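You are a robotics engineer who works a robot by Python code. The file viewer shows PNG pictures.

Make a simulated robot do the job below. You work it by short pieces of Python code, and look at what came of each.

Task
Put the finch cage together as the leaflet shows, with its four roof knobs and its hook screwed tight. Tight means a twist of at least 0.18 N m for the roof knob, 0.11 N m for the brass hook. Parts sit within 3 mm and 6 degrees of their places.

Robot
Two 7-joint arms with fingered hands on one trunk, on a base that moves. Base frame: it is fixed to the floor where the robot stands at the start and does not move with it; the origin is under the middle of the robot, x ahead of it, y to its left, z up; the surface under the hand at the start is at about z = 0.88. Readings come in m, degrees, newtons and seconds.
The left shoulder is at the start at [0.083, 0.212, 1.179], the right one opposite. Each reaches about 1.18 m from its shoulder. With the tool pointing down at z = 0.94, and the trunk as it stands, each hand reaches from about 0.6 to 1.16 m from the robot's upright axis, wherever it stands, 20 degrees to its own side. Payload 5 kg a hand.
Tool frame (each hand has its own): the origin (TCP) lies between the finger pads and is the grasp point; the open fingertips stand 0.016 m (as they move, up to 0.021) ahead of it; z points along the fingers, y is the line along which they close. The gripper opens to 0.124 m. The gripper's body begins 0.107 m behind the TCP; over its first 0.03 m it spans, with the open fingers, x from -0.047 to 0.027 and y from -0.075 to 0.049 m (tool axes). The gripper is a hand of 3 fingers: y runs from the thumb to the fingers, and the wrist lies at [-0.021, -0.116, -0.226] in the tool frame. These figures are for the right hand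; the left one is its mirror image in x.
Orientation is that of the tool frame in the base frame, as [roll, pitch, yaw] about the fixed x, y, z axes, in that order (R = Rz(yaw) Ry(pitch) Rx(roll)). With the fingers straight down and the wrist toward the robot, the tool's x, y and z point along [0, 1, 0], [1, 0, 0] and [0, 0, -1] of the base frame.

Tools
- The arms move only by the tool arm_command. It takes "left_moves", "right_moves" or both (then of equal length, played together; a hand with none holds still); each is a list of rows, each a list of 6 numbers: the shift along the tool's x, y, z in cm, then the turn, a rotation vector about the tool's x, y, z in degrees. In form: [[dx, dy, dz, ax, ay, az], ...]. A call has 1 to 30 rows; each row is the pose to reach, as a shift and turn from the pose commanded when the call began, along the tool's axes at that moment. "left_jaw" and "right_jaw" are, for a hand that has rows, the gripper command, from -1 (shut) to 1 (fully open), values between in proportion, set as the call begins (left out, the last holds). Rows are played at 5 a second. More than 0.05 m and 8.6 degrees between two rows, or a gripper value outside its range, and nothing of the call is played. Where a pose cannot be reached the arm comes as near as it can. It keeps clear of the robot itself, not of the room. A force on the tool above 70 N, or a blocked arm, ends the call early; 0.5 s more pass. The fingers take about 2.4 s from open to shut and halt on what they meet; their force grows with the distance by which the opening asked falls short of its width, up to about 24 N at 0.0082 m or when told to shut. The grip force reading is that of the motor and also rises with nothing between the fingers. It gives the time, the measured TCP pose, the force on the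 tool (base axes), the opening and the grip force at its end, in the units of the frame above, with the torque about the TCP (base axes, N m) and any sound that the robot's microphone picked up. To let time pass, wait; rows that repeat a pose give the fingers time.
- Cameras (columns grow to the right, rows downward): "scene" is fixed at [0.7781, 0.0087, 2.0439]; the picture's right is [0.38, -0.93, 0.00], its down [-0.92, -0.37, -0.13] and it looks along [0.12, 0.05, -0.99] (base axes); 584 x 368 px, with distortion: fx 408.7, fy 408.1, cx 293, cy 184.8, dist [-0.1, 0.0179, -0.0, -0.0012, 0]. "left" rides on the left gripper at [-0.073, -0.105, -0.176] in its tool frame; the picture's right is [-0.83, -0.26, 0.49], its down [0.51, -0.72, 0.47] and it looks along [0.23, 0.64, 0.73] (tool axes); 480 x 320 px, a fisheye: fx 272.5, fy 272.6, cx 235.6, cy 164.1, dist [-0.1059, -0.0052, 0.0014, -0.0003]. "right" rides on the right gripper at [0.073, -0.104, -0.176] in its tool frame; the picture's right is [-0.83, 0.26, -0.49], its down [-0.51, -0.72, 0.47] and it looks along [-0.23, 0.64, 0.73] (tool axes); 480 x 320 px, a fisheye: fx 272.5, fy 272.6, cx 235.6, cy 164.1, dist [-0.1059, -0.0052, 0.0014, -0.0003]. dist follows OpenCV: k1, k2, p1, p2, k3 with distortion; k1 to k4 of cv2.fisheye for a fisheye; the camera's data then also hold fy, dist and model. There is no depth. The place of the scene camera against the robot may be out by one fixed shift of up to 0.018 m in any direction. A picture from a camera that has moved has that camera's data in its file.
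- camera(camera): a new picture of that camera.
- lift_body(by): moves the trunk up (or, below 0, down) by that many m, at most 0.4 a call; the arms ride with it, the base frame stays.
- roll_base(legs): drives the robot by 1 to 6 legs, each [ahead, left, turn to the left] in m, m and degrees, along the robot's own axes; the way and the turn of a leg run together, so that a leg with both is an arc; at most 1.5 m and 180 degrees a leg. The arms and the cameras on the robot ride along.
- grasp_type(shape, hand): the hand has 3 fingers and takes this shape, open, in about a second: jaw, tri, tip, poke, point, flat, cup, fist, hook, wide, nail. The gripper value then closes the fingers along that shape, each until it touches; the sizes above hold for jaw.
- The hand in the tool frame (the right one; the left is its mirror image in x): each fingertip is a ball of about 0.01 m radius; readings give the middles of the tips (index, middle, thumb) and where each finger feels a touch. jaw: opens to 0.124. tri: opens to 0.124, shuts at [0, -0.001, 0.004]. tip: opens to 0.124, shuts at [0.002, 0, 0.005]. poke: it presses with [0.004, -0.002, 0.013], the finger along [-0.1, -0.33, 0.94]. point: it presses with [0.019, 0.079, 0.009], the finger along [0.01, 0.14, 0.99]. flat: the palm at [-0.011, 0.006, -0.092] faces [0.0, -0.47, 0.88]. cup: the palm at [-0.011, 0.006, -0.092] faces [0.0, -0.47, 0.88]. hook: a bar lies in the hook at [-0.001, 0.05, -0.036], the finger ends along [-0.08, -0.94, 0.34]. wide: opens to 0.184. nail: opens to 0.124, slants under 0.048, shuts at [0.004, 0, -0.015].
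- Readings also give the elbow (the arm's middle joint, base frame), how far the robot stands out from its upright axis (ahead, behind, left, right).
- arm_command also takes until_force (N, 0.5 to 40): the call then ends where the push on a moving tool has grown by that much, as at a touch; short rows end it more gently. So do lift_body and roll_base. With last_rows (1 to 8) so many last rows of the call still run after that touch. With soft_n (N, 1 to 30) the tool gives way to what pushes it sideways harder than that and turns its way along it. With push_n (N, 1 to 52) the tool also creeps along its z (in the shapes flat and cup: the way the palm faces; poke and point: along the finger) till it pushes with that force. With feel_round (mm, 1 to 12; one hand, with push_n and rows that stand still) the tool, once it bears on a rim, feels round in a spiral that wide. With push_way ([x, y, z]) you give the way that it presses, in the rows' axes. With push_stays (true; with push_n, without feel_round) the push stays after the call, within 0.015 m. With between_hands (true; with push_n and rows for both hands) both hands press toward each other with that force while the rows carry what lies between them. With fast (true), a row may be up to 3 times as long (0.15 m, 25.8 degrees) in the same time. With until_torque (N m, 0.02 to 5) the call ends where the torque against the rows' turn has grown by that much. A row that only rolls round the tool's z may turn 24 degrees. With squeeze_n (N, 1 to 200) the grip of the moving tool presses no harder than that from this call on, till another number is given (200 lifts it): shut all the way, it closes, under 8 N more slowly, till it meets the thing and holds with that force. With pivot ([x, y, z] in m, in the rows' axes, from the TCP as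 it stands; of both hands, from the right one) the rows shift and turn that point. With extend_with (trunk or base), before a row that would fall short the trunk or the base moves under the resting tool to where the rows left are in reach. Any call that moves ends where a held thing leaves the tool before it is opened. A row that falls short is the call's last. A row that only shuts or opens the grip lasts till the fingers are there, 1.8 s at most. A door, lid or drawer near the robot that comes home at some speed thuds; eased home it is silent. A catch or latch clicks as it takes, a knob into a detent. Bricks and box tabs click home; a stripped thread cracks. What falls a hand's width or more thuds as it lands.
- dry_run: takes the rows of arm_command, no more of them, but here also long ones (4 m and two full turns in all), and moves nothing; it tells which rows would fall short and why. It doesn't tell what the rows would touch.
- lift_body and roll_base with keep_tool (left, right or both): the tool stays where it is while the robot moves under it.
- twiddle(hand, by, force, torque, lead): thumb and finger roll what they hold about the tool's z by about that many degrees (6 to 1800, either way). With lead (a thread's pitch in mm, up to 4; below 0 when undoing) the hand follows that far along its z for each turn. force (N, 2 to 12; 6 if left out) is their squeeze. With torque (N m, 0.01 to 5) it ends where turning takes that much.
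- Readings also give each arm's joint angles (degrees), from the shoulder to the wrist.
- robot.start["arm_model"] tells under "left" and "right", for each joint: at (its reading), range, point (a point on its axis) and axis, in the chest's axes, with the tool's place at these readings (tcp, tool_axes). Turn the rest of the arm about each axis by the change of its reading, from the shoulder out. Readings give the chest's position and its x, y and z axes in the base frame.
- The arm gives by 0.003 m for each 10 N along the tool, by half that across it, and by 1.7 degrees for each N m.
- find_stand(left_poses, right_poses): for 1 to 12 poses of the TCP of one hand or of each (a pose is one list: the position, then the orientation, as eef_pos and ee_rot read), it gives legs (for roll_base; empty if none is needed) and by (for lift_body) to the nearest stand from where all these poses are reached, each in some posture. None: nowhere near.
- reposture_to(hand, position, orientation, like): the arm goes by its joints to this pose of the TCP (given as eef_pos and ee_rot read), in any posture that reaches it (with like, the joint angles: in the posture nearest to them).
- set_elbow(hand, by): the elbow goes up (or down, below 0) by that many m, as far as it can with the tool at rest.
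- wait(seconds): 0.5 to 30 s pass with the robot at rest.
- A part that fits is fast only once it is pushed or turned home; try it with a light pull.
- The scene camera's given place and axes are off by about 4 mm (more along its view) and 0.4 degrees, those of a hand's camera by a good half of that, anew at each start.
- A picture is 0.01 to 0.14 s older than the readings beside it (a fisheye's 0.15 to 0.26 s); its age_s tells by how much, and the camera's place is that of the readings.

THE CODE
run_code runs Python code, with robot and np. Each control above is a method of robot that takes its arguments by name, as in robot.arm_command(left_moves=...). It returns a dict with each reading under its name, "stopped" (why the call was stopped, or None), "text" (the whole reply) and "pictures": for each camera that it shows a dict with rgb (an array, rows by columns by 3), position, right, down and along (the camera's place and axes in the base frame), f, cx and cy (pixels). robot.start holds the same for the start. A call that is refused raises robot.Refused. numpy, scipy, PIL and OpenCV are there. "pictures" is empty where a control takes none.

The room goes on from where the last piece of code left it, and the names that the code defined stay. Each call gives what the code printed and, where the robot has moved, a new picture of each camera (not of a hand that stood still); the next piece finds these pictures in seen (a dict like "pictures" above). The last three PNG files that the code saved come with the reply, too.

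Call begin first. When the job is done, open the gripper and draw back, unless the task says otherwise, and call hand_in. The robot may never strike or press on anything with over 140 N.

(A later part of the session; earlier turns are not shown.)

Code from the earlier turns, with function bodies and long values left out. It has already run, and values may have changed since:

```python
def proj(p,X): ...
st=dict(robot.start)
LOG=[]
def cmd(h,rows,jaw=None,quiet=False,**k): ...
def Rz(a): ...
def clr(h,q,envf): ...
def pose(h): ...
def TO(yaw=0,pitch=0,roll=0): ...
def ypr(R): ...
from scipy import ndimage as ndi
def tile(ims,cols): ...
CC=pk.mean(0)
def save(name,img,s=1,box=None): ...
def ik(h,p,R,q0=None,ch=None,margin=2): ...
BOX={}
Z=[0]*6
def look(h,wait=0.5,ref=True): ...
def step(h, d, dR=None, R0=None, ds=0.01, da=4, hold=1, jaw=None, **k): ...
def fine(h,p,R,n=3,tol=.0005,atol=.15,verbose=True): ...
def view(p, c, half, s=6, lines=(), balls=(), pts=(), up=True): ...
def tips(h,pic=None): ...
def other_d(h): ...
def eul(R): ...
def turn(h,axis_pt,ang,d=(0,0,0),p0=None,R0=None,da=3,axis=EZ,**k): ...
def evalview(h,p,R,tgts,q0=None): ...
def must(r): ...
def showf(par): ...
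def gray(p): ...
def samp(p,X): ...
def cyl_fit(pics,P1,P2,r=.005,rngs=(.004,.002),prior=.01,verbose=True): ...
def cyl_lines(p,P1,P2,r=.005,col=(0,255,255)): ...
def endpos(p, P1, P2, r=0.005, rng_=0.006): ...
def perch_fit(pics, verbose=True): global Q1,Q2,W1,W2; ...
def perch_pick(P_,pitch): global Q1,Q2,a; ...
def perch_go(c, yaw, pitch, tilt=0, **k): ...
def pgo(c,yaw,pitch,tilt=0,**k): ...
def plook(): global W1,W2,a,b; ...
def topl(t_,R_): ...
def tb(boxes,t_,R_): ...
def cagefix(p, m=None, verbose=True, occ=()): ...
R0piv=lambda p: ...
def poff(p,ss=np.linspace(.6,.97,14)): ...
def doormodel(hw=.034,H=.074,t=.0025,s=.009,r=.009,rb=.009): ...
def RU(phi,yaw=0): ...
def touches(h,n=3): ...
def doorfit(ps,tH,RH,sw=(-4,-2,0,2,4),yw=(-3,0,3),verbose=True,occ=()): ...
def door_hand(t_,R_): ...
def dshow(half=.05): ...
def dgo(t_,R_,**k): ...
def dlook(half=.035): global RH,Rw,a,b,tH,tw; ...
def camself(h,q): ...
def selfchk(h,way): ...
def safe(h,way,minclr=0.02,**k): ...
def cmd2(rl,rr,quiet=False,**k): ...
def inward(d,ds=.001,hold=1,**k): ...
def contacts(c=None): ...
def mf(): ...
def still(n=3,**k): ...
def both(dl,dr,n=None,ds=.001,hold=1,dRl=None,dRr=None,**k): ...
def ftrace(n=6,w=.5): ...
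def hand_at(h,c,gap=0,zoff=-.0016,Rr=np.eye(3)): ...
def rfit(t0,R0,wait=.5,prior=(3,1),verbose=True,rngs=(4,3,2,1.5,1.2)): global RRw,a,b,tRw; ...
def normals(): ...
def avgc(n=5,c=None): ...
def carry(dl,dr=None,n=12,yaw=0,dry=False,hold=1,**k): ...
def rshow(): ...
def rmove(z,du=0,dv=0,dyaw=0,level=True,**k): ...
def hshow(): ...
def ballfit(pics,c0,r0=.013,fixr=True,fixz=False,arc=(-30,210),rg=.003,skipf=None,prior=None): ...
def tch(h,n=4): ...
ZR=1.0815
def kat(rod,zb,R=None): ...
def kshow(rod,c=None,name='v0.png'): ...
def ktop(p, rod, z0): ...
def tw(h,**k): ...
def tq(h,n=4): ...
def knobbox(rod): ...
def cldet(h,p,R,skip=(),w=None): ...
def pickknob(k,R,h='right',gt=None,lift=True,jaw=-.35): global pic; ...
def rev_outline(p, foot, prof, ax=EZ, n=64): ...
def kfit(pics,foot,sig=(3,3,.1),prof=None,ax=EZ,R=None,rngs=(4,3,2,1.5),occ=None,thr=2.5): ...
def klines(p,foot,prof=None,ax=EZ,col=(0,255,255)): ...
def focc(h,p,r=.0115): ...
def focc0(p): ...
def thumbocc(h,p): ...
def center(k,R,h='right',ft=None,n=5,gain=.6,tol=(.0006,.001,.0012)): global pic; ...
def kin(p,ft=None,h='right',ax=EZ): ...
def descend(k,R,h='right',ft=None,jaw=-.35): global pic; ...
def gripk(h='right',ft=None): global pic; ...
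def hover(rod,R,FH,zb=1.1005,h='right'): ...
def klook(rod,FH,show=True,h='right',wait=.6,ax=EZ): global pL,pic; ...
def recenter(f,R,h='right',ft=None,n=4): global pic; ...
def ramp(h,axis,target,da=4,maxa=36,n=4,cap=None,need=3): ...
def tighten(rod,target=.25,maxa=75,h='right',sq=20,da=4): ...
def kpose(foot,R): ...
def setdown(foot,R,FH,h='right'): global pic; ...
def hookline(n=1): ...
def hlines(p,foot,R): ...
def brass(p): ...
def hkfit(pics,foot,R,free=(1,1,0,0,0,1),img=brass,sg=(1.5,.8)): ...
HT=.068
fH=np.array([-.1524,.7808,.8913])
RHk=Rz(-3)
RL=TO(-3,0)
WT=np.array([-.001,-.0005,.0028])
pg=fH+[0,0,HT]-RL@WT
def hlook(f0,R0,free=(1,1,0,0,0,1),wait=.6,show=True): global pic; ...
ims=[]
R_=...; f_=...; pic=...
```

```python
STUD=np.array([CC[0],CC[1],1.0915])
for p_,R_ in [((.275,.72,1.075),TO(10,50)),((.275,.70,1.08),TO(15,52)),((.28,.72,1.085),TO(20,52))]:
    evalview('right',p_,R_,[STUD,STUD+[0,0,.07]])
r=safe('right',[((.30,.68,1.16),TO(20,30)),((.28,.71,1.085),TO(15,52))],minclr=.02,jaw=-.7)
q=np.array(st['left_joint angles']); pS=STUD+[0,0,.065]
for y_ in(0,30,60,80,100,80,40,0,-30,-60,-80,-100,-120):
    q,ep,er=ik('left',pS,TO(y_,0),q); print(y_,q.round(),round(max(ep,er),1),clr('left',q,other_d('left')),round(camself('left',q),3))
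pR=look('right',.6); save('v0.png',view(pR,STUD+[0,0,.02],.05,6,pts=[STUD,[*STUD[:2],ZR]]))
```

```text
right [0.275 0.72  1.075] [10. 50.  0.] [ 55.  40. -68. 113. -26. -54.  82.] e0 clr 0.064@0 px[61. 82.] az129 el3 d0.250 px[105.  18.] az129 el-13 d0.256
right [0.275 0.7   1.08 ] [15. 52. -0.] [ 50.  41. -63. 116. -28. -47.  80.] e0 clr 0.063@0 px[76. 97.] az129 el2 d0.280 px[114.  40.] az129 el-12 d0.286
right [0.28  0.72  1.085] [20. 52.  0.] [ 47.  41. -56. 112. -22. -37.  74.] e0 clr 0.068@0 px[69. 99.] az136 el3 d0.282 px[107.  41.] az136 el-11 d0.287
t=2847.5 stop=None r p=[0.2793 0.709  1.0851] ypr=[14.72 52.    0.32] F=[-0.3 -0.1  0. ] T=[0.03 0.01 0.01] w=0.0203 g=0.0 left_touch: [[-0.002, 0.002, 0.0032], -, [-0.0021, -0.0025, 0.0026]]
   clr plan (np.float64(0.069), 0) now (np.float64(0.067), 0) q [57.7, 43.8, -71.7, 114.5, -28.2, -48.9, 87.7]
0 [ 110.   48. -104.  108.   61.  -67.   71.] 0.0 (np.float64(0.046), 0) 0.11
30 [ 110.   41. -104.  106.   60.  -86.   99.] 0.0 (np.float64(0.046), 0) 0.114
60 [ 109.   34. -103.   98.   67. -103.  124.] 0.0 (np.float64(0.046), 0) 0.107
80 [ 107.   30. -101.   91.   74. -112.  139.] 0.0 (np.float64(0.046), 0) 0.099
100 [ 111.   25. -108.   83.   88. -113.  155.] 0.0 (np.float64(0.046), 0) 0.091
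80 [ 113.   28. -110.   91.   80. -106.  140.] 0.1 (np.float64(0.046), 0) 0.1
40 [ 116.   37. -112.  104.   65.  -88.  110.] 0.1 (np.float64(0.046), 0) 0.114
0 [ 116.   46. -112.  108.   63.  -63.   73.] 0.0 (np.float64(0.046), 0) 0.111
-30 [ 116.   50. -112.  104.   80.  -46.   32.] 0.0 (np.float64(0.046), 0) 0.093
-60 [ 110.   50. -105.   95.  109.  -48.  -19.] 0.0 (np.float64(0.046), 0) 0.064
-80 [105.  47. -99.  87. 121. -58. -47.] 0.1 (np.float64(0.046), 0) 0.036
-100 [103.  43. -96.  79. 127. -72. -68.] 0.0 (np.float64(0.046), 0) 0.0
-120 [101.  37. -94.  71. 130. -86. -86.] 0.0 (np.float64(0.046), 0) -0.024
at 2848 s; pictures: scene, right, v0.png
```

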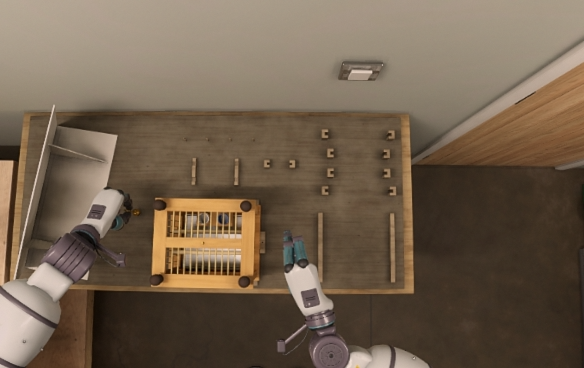

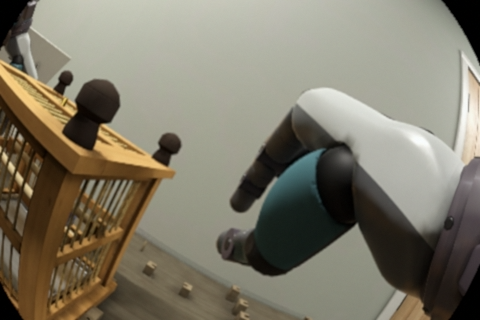

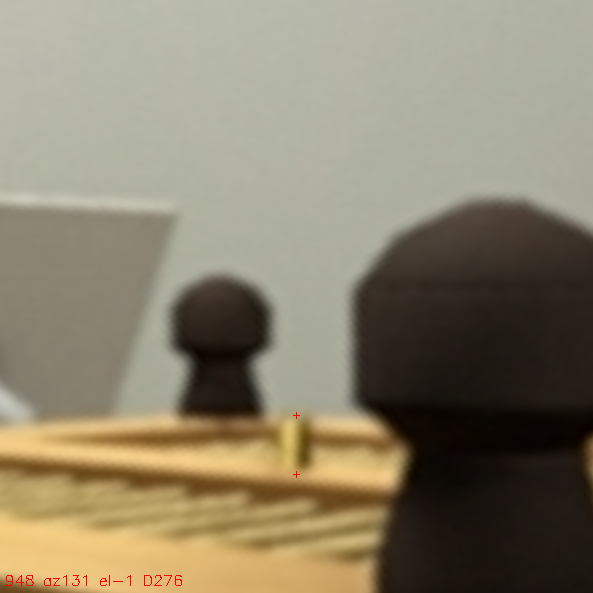

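```python
must(safe('right',[((.268,.67,1.085),TO(8,52))],minclr=.02))
BOX.pop('hook',None); RL=TO(75,0); HF=np.array([-.0003,-.0003,.071])
p0=pose('left')[0]
must(safe('left',[(p0+[0,0,.03],TO(-3,0)),([-.15,.775,1.225],TO(-3,0))],minclr=.015,ds=.02,quiet=True))
tch('left',1)
must(safe('left',[([-.05,.72,1.225],TO(30,0)),(STUD-RL@HF+[0,0,.05],RL),(STUD-RL@HF+[0,0,.012],RL)],minclr=.015,ds=.015,da=4))
def h2(R0=None,wait=.6,show=True,fit=True):
    global pic,pR
    pic=look('left',wait); pR=look('right',0); f0=pic['p']+pic['R']@HF; R0=Rz(ypr(pic['R'])[0]-7) if R0 is None else R0
    f_,R_=hkfit([pic,pR],f0,R0,free=(1,1,1,0,0,1)) if fit else (f0,R0)
    print('foot-stud',((f_-STUD)*1000).round(1),eul(R_),'kin',((f0-STUD)*1000).round(1),'lm',pic['nlm'],pR['nlm'],'F',mf()[0],'yaw',ypr(pic['R'])[0])
    if show: save('v0.png',tile([view(pR,STUD+[0,0,.035],(.035,.055),9.5,hlines(pR,f_,R_),pts=[STUD,f_,[*STUD[:2],ZR]]),view(pic,STUD+[0,0,.02],(.035,.04),10,hlines(pic,f_,R_),pts=[STUD,f_,[*STUD[:2],ZR]])],2))
    return f_,R_
tch('left',1); f_,R_=h2(fit=False)
```

```text
t=2849.0 stop=None r p=[0.2677 0.6703 1.0831] ypr=[ 7.95 51.9   0.16] F=[-0.4  0.1  0. ] T=[-0.03  0.   -0.03] w=0.0203 g=0.1 left_touch: [[-0.0015, 0.0033, 0.0029], -, [-0.0016, -0.0017, 0.0032]]
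   clr plan (np.float64(0.057), 0) now (np.float64(0.057), 0) q [55.0, 41.2, -72.0, 120.0, -30.1, -62.5, 84.4]
t 2852.4 touch [[-3.2, 3.2, 3.1], [-2.1, -1.7, 2.9]] tips [[-3.2, 10.1, 5.7], [-0.6, -10.7, 3.4]] w 0.005 g 4.2
t=2857.7 stop=None l p=[0.0776 0.7016 1.1754] ypr=[74.78  0.1   0.1 ] F=[-0.5  0.4 -1. ] T=[ 0.    0.01 -0.01] w=0.0054 g=4.2 left_touch: [[-0.0021, 0.0035, 0.0025], -, [-0.0014, -0.0023, 0.0033]]
   clr plan (np.float64(0.064), 0) now (np.float64(0.065), 0) q [117.9, 28.0, -114.2, 93.0, 81.4, -102.3, 136.4]
t 2857.9 touch [[-1.7, 3.2, 2.2], [-1.8, -2.5, 2.8]] tips [[-3.2, 10.1, 5.7], [-0.6, -10.7, 3.4]] w 0.0054 g 3.9
foot-stud [ 0.2 -1.  12.4] [67.83  0.    0.  ] kin [ 0.2 -1.  12.4] lm 0 1 F [-0.18 -0.   -0.52] yaw 74.83
at 2859 s; pictures: scene, right, left, v0.png
```

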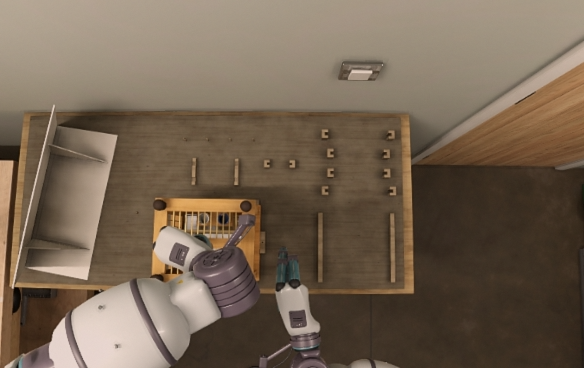

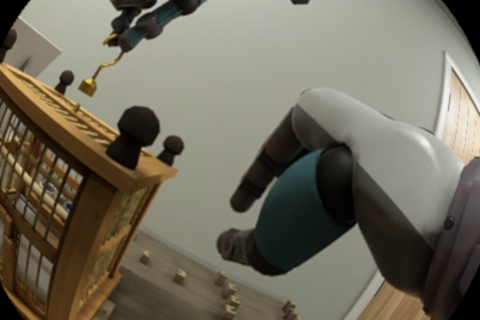

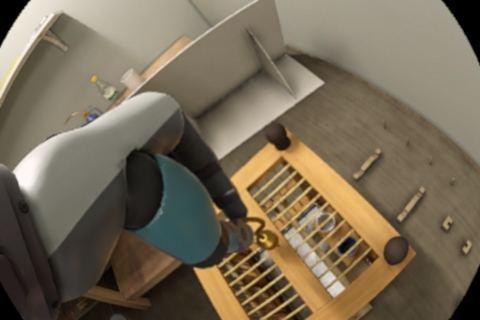

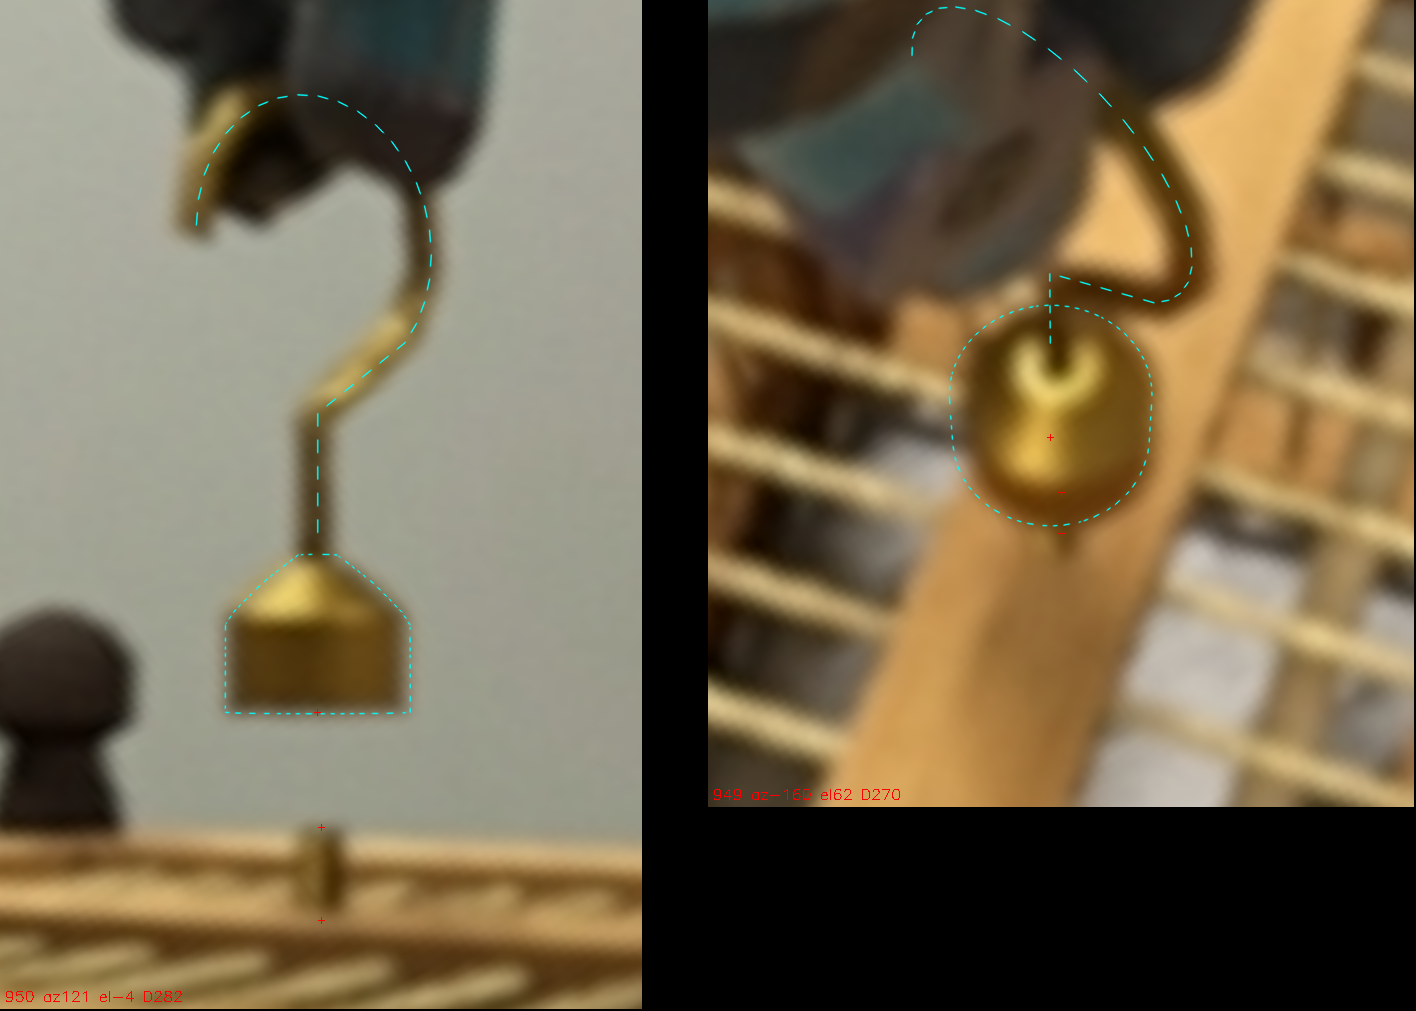

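```python
step('left',[0,.0007,-.0095],ds=.002,quiet=True); f_,R_=h2(fit=False)
```

```text
foot-stud [0.2 0.  2.7] [67.9  0.   0. ] kin [0.2 0.  2.7] lm 0 1 F [-0.15 -0.38 -0.12] yaw 74.9
at 2861 s; pictures: scene, left, v0.png
```

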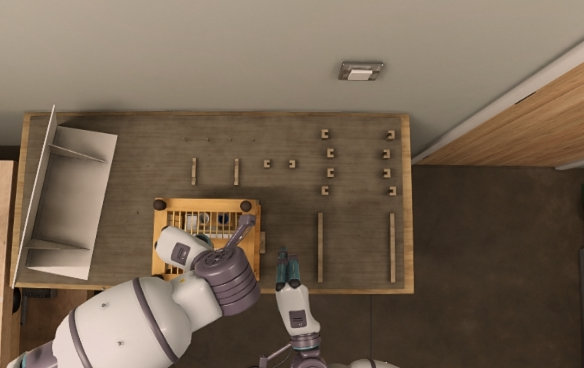

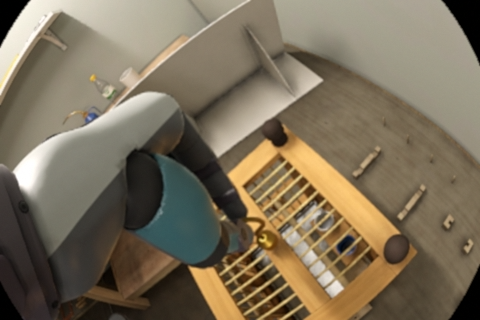

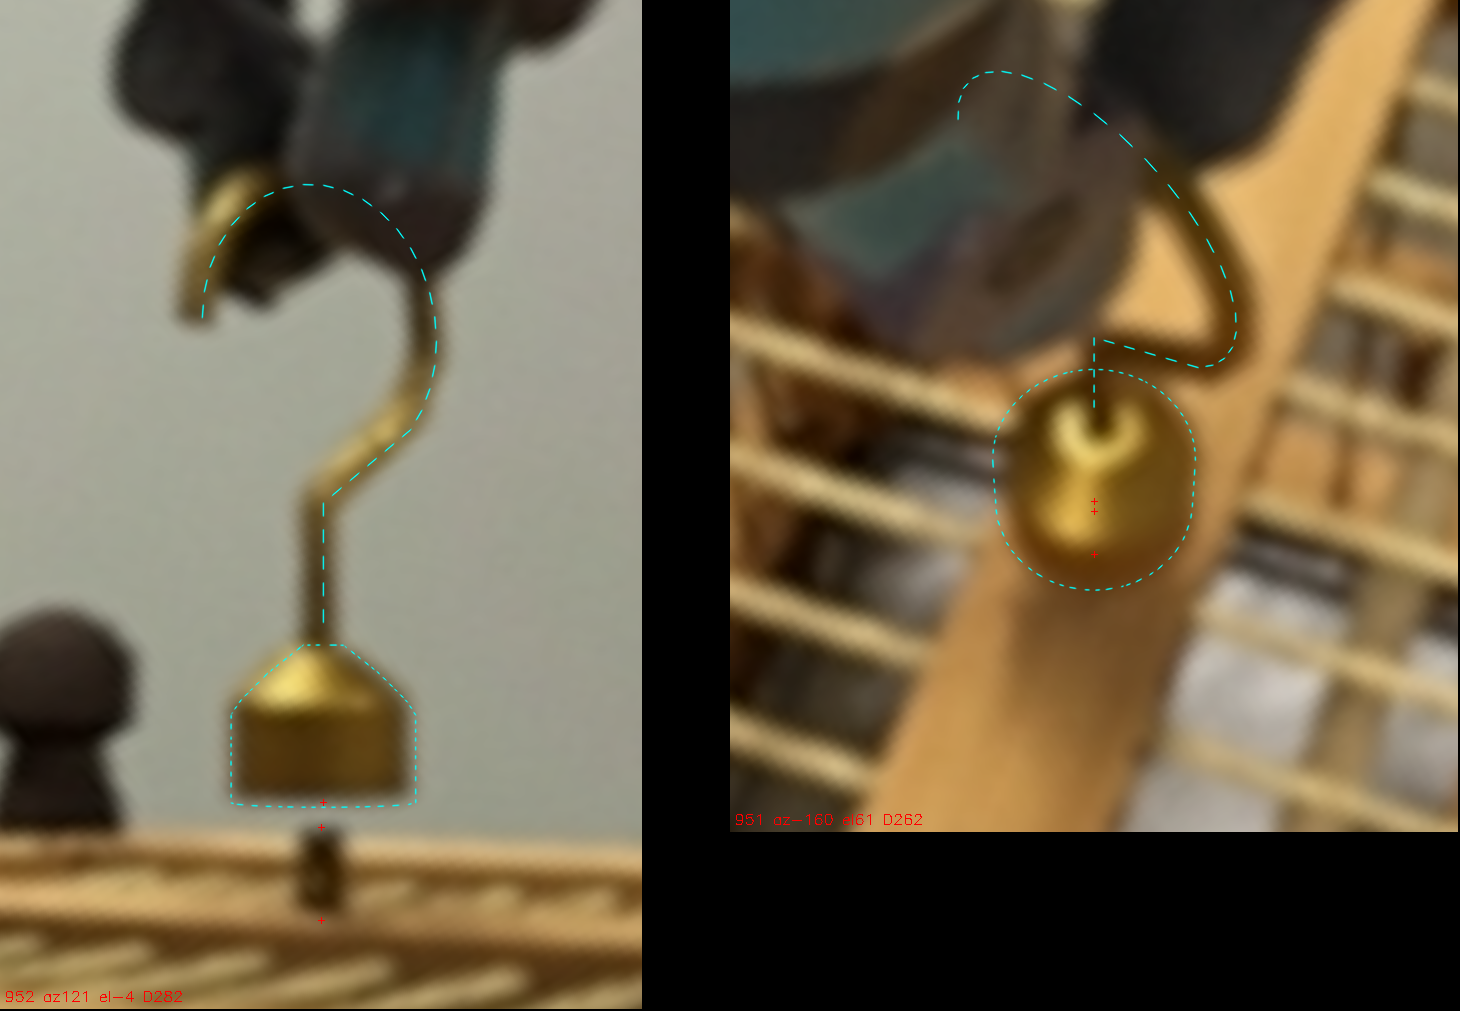

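```python
r=step('left',[0,-.0001,-.0105],ds=.0007,until_force=1.5); tch('left',2); f_,R_=h2(fit=False)
```

```text
t=2863.9 stop=TOUCH row 14  l p=[0.0796 0.7026 1.1576] ypr=[74.78  0.    0.1 ] F=[ 0.5 -0.4  0. ] T=[-0.01  0.08 -0.02] w=0.0054 g=4.1 left_touch: [[-0.0022, 0.002, 0.003], -, [-0.0016, -0.0018, 0.004]]
t 2864.5 touch [[-2.1, 1.6, 4.0], [-2.4, -2.0, 4.1]] tips [[-2.6, 9.0, 4.3], [-0.9, -10.0, 2.9]] w 0.0052 g 4.1
foot-stud [ 0.9 -0.3 -5.1] [67.89  0.    0.  ] kin [ 0.9 -0.3 -5.1] lm 1 1 F [0.3  0.24 1.17] yaw 74.89
at 2865 s; pictures: scene, left, v0.png
```

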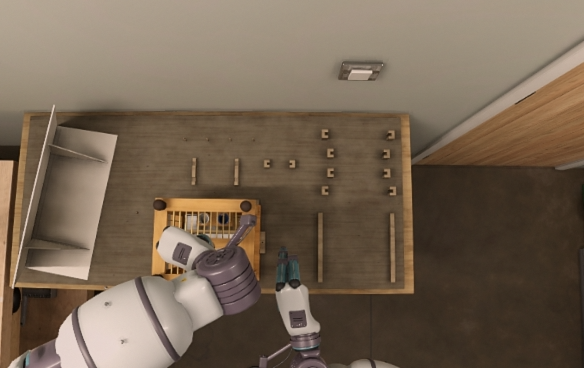

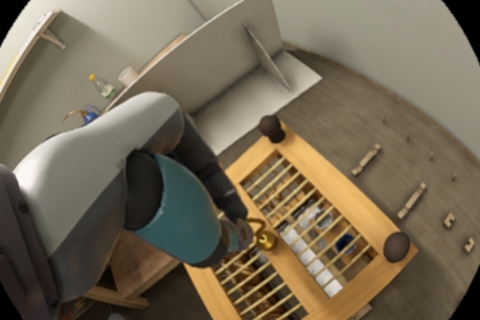

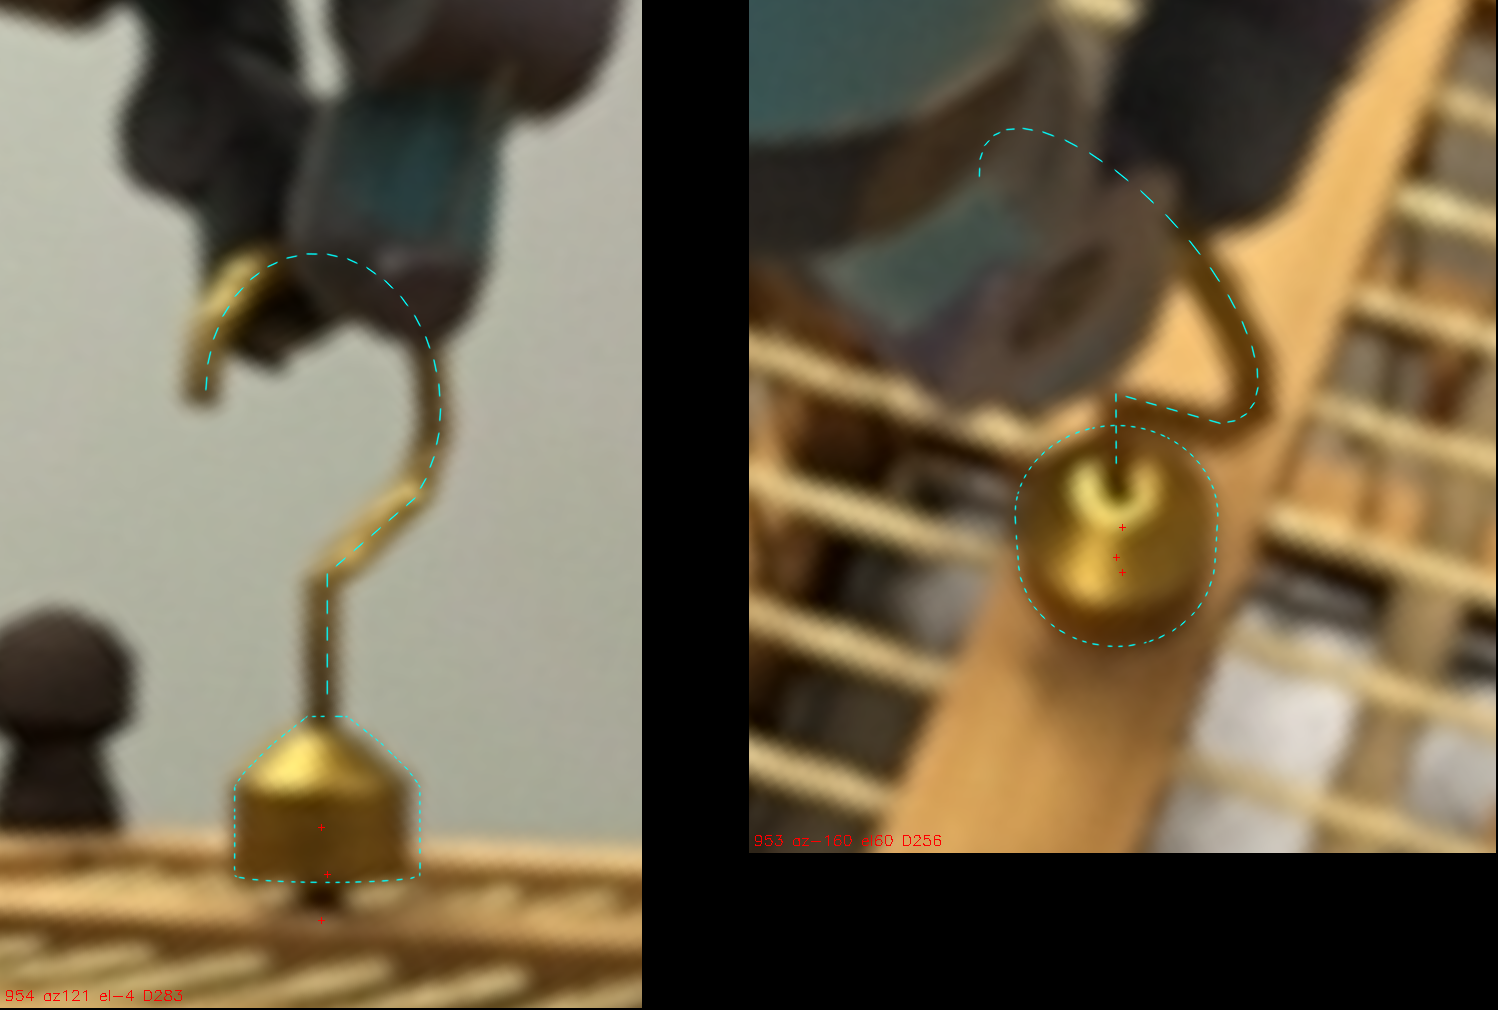

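```python
AX=np.array([STUD[0]+.0003,STUD[1]-.0002,1.15])
def hturn(ang,dz=0,ut=.08,h='left'):
    r=turn(h,AX,-ang,d=(0,0,dz),da=5,until_torque=ut,quiet=True); T_,F_=tq(h,3)
    print('yaw',ypr(pose(h)[1])[0],'p',((pose(h)[0]-AX)*1000).round(1),'T',T_.round(3),'F',F_.round(1),st.get(h+'_touch'),st[h+'_grip_force'],r['stopped'],'cam',round(camself(h,st[h+'_joint angles']),3)); return r,T_,F_
for i in range(3):
    r,T_,F_=hturn(50,dz=-.0004)
    if r['stopped'] or np.linalg.norm(F_)>4: break
f_,R_=h2(fit=False)
```

```text
yaw 25.28 p [-0.8 -0.9  8.3] T [ 0.019 -0.007  0.033] F [0.5 1.5 1. ] [[-0.005, 0.004, 0.0054], None, [0.0005, -0.0026, 0.0041]] 3.8 None cam 0.115
yaw -24.72 p [-0.3 -1.8  6.6] T [0.007 0.008 0.013] F [-0.3  2.   1.5] [[-0.0046, 0.0035, 0.0056], None, [0.0009, -0.0019, 0.0038]] 4.3 None cam 0.098
yaw -74.92 p [-1.  -0.   5.3] T [ 0.021 -0.019  0.02 ] F [2.4 0.4 0.8] [[-0.0047, 0.0045, 0.004], None, [0.0006, -0.0007, 0.003]] 3.9 None cam 0.046
foot-stud [-0.4 -0.7 -7.2] [-81.93   0.     0.  ] kin [-0.4 -0.7 -7.2] lm 2 1 F [2.37 0.89 0.86] yaw -74.93
at 2876 s; pictures: scene, left, v0.png
```

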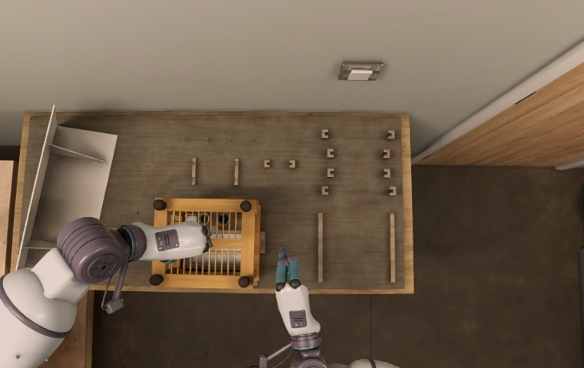

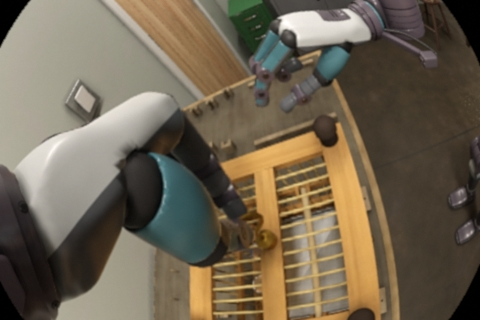

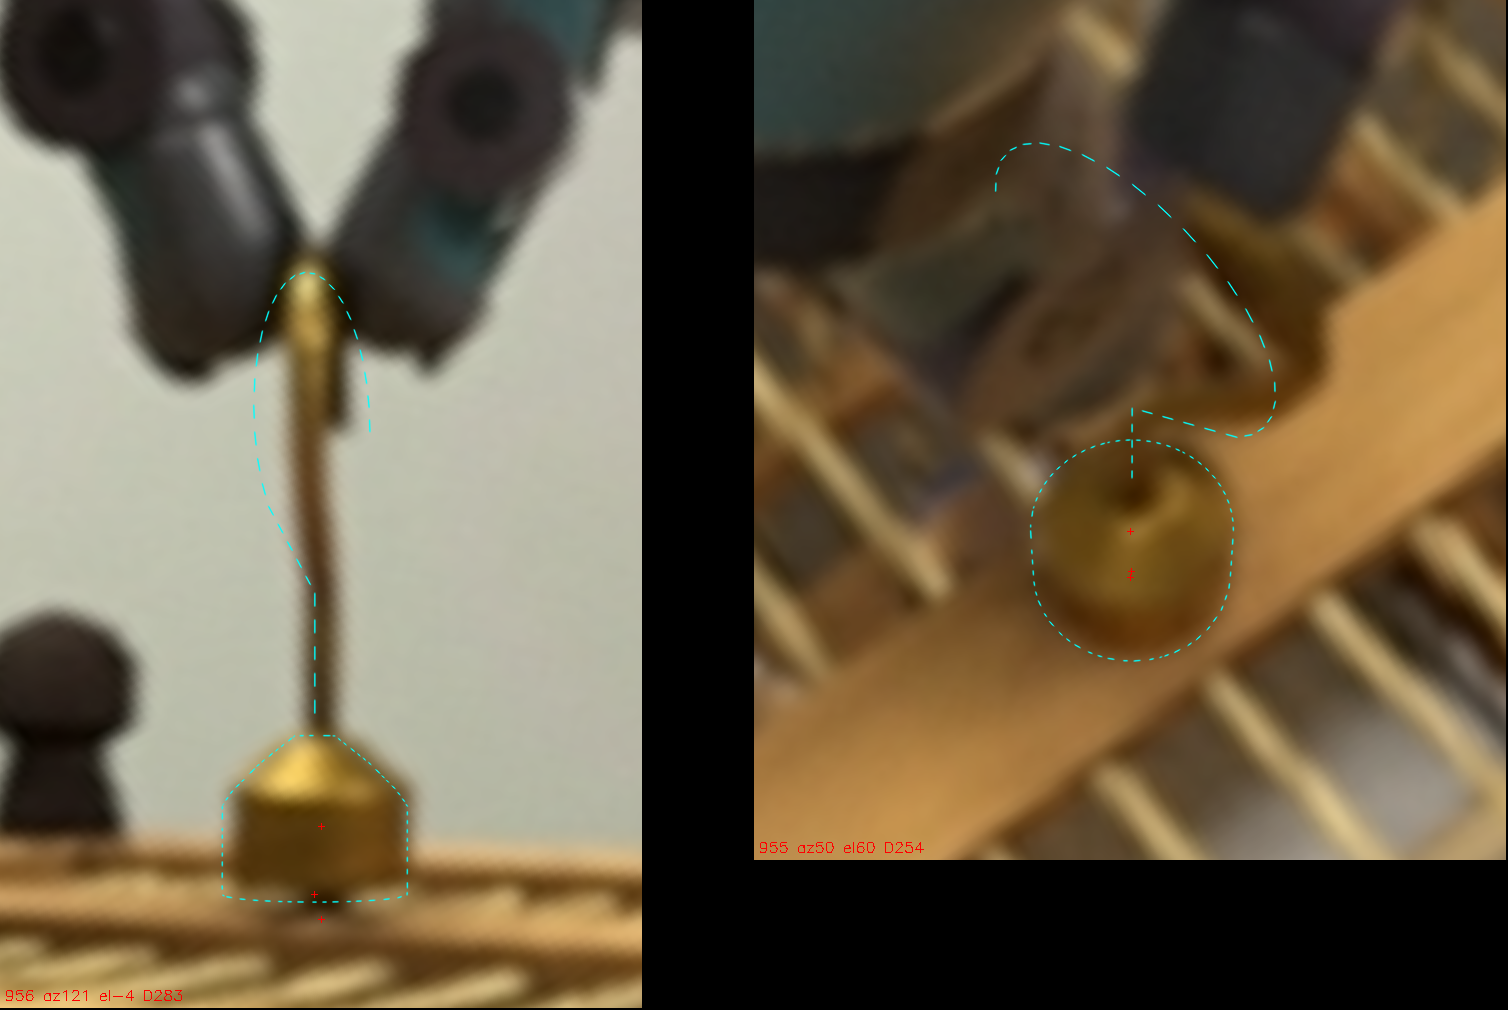

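```python
def htop():
    # height of the foot's shoulder and of the ring, from the level right view
    p=look('right',.5); best=None
    for yw in np.arange(-180,180,10):
        f_,R_=np.array([*STUD[:2],1.083]),Rz(yw); X=f_+hookline(2)@R_.T; g=proj(p,X); B=brass(p); s=ndi.map_coordinates(ndi.gaussian_filter(B,1),[g[:,1],g[:,0]],order=1).sum()
        if best is None or s>best[0]: best=(s,yw)
    return p,best[1]
def hfree(y_,R0=None):
    global pic,pR
    pic=look('left',.6); pR=look('right',0); f_,R_=hkfit([pR],np.array([*STUD[:2],ZH]),Rz(y_),free=(1,0,1,0,0,1)); return f_,R_
def hshow2(f_,R_):
    save('v0.png',tile([view(pR,STUD+[0,0,.035],(.035,.055),9.5,hlines(pR,f_,R_),pts=[[*STUD[:2],ZR]]),view(pic,STUD+[0,0,.035],(.035,.04),10,hlines(pic,f_,R_))],2))
ZH=1.0842
def hgo(y_,jaw=-.35):
    cmd('left',[Z]*3,jaw=jaw,quiet=True); R=TO(y_,0); p=np.array([*STUD[:2],ZH+HT+.0035])-R@[-.0008,-.0003,0]
    y0=ypr(pose('left')[1])[0]; ys=np.linspace(y0,y_,int(abs(y_-y0)//70)+2)[1:]
    for y in ys: must(safe('left',[(p,TO(y,0))],minclr=.012,quiet=True,da=7))
    fine('left',p,R,n=1,tol=.001,atol=.5,verbose=False)
hgo(95); f_,R_=hfree(-65); print(f_,eul(R_),st['left_joint angles']); hshow2(f_,R_)
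```

```text
[0.078  0.7023 1.0853] [-61.11   0.     0.  ] [117.7, 23.6, -118.4, 85.4, 92.6, -104.4, 151.3]
at 2887 s; pictures: scene, left, v0.png
```

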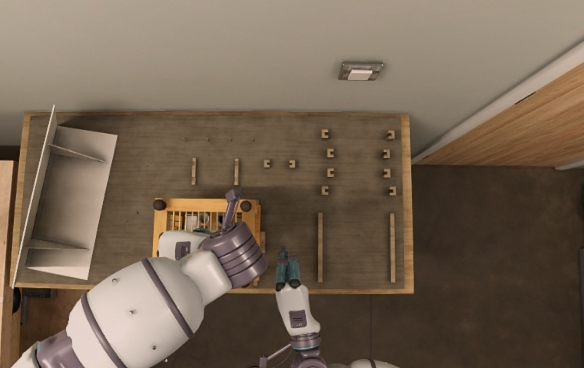

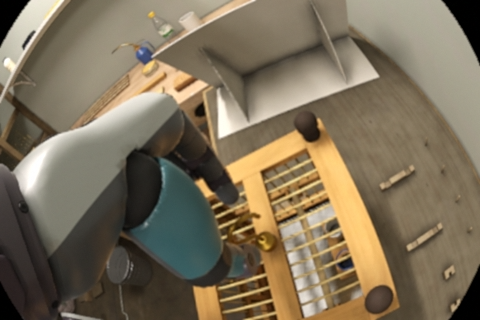

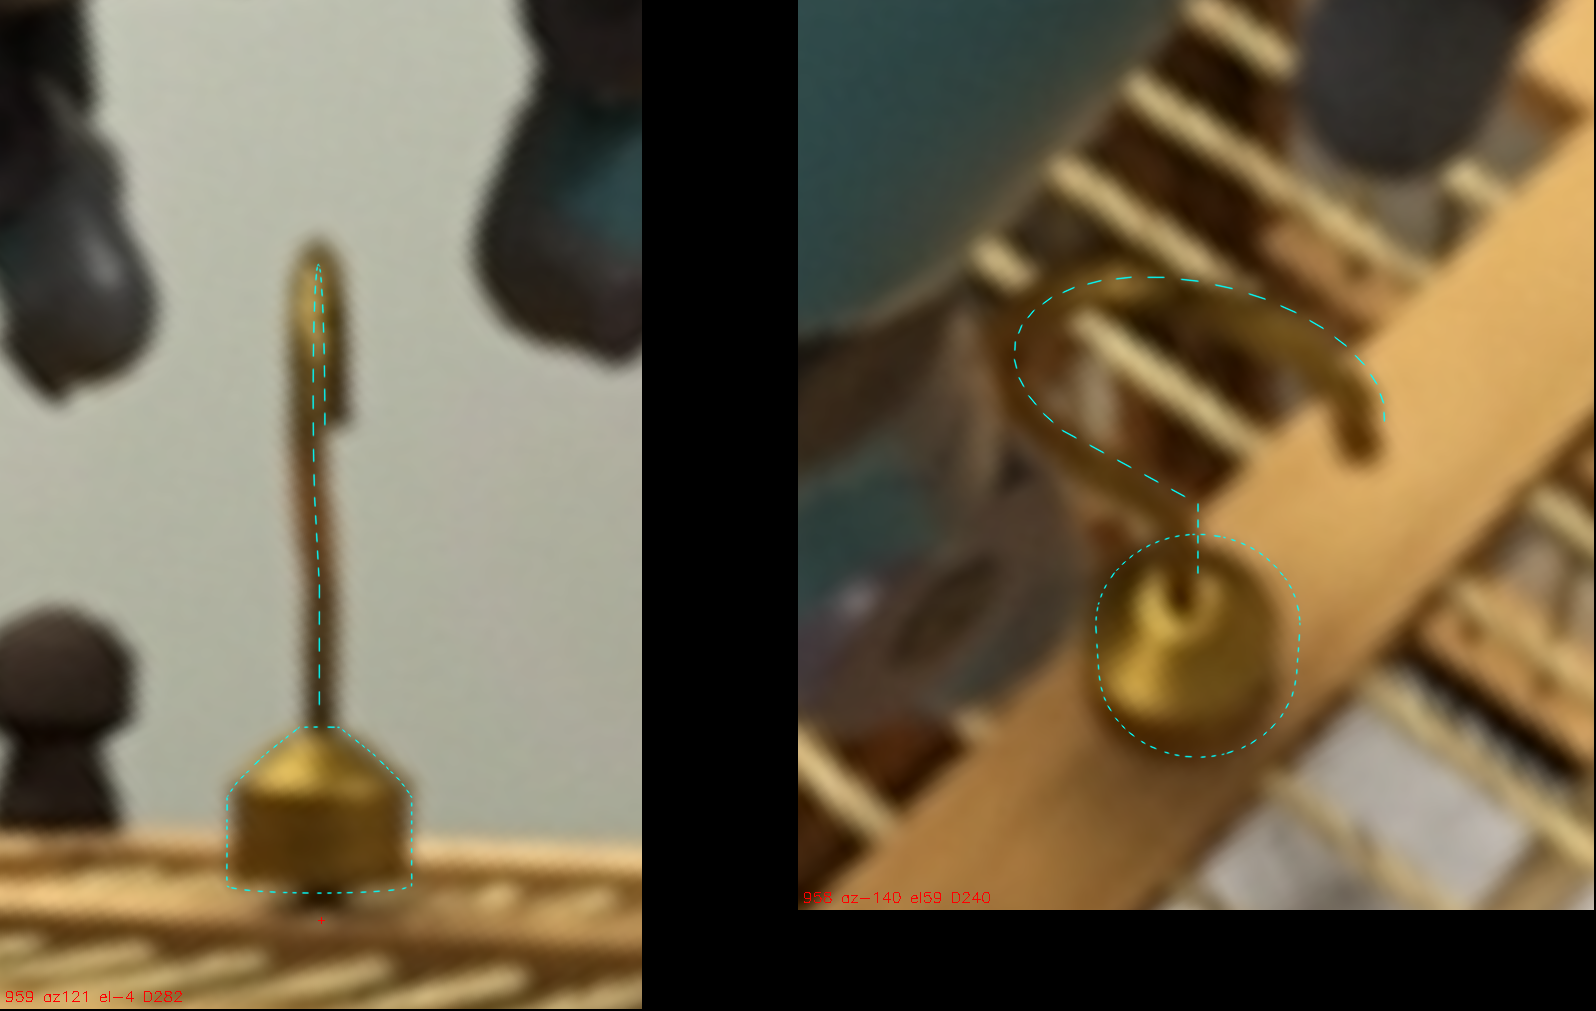

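```python
def hturn(ang,dz=0,ut=.08,h='left',Fp=None):
    d=np.zeros(3) if Fp is None else np.clip(Fp*[1,1,0]*.0003,-.001,.001); p_,R_=pose(h); ax=p_+R_@[-.0008,-.0003,0]
    r=turn(h,ax,-ang,d=d+[0,0,dz],da=5,until_torque=ut,quiet=True); T_,F_=tq(h,3)
    t=st.get(h+'_touch'); print('yaw',ypr(pose(h)[1])[0],'p',((pose(h)[0]-AX)*1000).round(1),'Tz',T_[2].round(3),'F',F_.round(1),[np.round(np.array(x)*1000,1).tolist() if isinstance(x,list) else None for x in t[::2]],st[h+'_grip_force'],r['stopped']); return r,T_,F_
def hstroke(sq=6,n=5,da=35,ut=.08,stopT=.06):
    cmd('left',[Z]*3,jaw=-.8,squeeze_n=sq,quiet=True); cmd('left',[Z]*4,jaw=-1,quiet=True); T_,F_=tq('left',3); print('closed',T_.round(3),F_.round(1),st.get('left_touch'))
    for i in range(n):
        r,T_,F_=hturn(da,dz=-.0001,ut=ut,Fp=F_)
        if r['stopped'] or np.linalg.norm(F_)>6 or T_[2]>stopT: return False
    return True
ZH=1.0846
ok=hstroke(); 
cmd('left',[Z]*3,jaw=-.35,quiet=True); f_,R_=hfree(-64-180); print(ok,f_,eul(R_)); hshow2(f_,R_)
```

```text
closed [-0.005  0.006  0.033] [ 2.3 -0.4 -0.1] [[-0.0058, 0.0026, 0.0035], None, [0.0005, -0.0027, 0.0016]]
yaw 60.08 p [-1.2 -0.7  4.9] Tz 0.047 F [ 2.3 -1.4  0.6] [[-4.9, 1.6, 2.9], [0.2, -3.2, 2.6]] 6.1 None
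yaw 24.88 p [ 0.1 -0.   5.8] Tz 0.053 F [ 0.  -2.2  0.1] [[-4.7, 2.3, 3.8], [0.7, -2.9, 3.8]] 3.1 None
yaw -9.82 p [-0.6  1.4  6.2] Tz 0.013 F [-0.1 -1.1  0.1] [[-5.8, 3.9, 4.0], [2.2, -3.1, 3.4]] 2.4 None
yaw -44.92 p [ 0.8 -0.7  4.3] Tz 0.03 F [-0.9 -0.5  0.2] [[-4.8, 4.2, 4.3], [1.9, -2.0, 3.0]] 3.2 None
yaw -80.12 p [1.7 0.5 5.1] Tz 0.003 F [-1.6  0.2 -0.3] [[-4.9, 2.4, 4.4], [0.7, -2.8, 2.6]] 3.4 None
True [0.0782 0.7023 1.0842] [107.47   0.     0.  ]
at 2910 s; pictures: scene, left, v0.png
```

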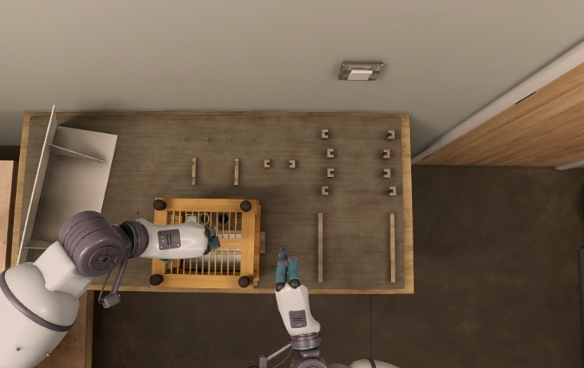

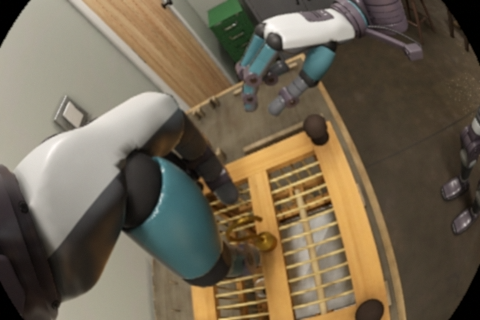

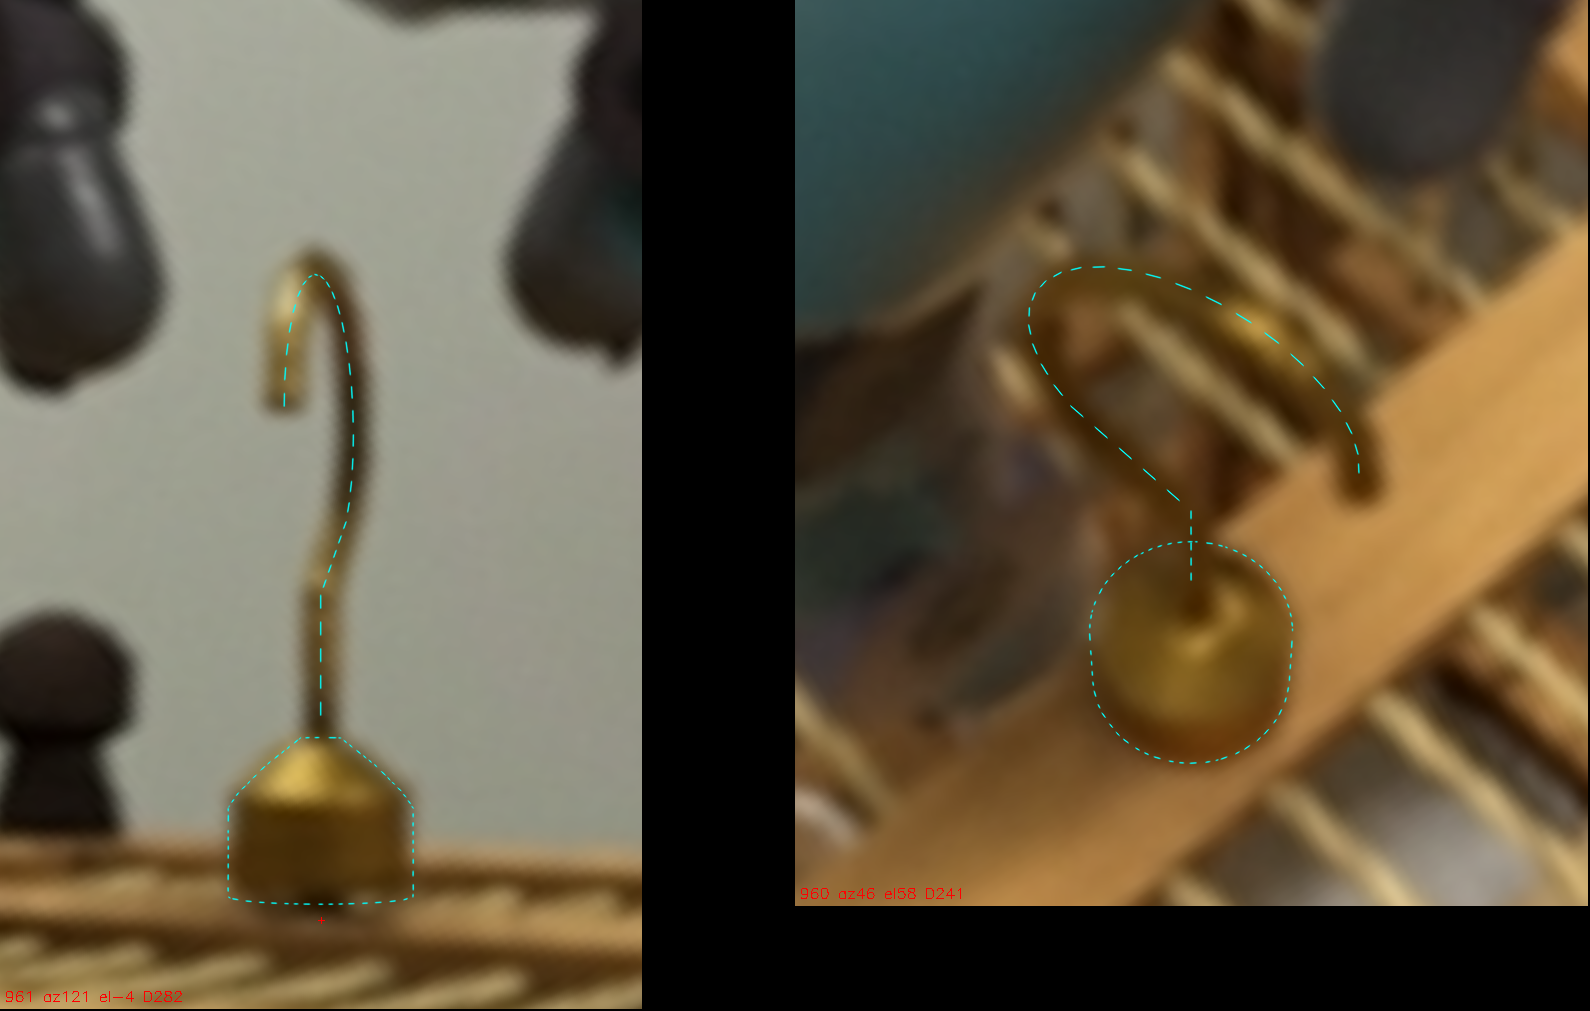

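```python
yw=107.5
for s_ in range(3):
    ZH=f_[2]-.0003
    hgo(95); ok=hstroke()
    if not ok: break
    cmd('left',[Z]*3,jaw=-.35,quiet=True); f_,R_=hfree(yw-180); yw=eul(R_)[0]; print(ok,f_,eul(R_))
if not ok:
    f_,R_=hfree(ypr(pose('left')[1])[0]+(10 if abs((yw-95+180)%360-180)<90 else 190)); print(f_,eul(R_))
hshow2(f_,R_)
```

```text
closed [-0.008 -0.022 -0.003] [ 1.2 -0.5 -0.3] [[-0.0051, 0.0016, 0.0039], None, [0.0005, -0.0025, 0.0024]]
yaw 59.88 p [ 1.5 -0.1  4.2] Tz 0.02 F [ 0.9 -0.5  0.3] [[-4.8, 2.1, 3.6], [0.5, -3.2, 2.0]] 5.9 None
yaw 24.98 p [-1.3  0.6  3.6] Tz 0.003 F [ 1.2 -1.3 -0.1] [[-5.1, 1.3, 3.3], [0.2, -2.7, 2.0]] 5.8 None
yaw -9.82 p [-1.3  1.2  3.2] Tz 0.033 F [ 0.4 -2.4  0.1] [[-5.2, 1.7, 3.6], [-0.9, -2.9, 2.5]] 5.8 None
yaw -44.72 p [-1.1  0.9  3.2] Tz 0.043 F [ 0.1 -0.9  0.3] [[-4.5, 2.3, 3.1], [0.1, -2.6, 2.0]] 6.2 None
yaw -79.82 p [-0.9  0.7  2.9] Tz 0.027 F [-0.4 -0.2 -0.2] [[-4.7, 1.2, 4.6], [0.4, -2.1, 1.8]] 6.0 None
True [0.0785 0.7023 1.0836] [-76.15   0.     0.  ]
closed [-0.006  0.002  0.02 ] [ 1.  -0.6 -0.1] [[-0.0046, 0.0036, 0.002], None, [0.0011, -0.0018, 0.0025]]
yaw 60.08 p [-0.7 -1.5  3.7] Tz 0.017 F [-0.3 -1.4 -0.1] [[-4.5, 3.5, 2.5], [-0.6, -1.1, 2.0]] 6.0 None
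yaw 24.88 p [-0.6 -1.6  2.8] Tz 0.033 F [-2.7 -0.7  0.3] [[-5.0, 3.4, 1.9], [0.0, -1.9, 0.8]] 6.3 None
yaw -10.12 p [-1.6 -1.2  0.5] Tz 0.023 F [-1.   0.1 -0.2] [[-5.3, 3.2, 1.7], [0.2, -0.6, 0.8]] 6.3 None
yaw -45.02 p [-0.2 -0.1  3.4] Tz 0.04 F [-1.3  0.6  0.2] [[-4.6, 3.8, 3.1], [0.2, -0.8, 1.3]] 6.5 None
yaw -80.22 p [-1.   0.7  3.9] Tz 0.03 F [ 0.2  2.  -0.4] [[-3.7, 3.5, 2.0], [0.2, -1.3, 1.9]] 5.8 None
True [0.0788 0.7023 1.0832] [102.74   0.     0.  ]
closed [ 0.025 -0.01   0.003] [-0.3 -0.2  1.5] [[-0.0033, 0.0027, 0.0034], None, [0.0001, -0.0022, 0.0034]]
yaw 59.98 p [-0.  -3.1  4. ] Tz 0.03 F [-3.   0.   1.9] [[-5.1, 4.3, 4.3], [1.0, -1.0, 3.5]] 5.9 None
yaw 25.28 p [-0.3 -1.3  4.7] Tz 0.027 F [-2.4  0.1  0.7] [[-5.5, 4.1, 4.0], [1.5, -2.6, 3.2]] 5.6 None
yaw -9.42 p [0.2 0.4 4.1] Tz 0.013 F [-2.5  0.4 -0.2] [[-4.7, 3.2, 4.7], [0.5, -2.4, 2.6]] 6.7 None
yaw -44.82 p [-1.3  0.2  5.8] Tz 0.01 F [-0.4  0.7  0.7] [[-5.4, 3.0, 3.7], [1.2, -1.8, 3.6]] 6.0 None
yaw -79.92 p [ 0.6 -1.1  4.2] Tz 0.02 F [0.2 2.4 0.9] [[-3.7, 2.9, 3.8], [0.7, -2.1, 3.6]] 5.4 None
True [0.0786 0.7023 1.0834] [-73.9   0.    0. ]
at 3001 s; pictures: scene, v0.png
```

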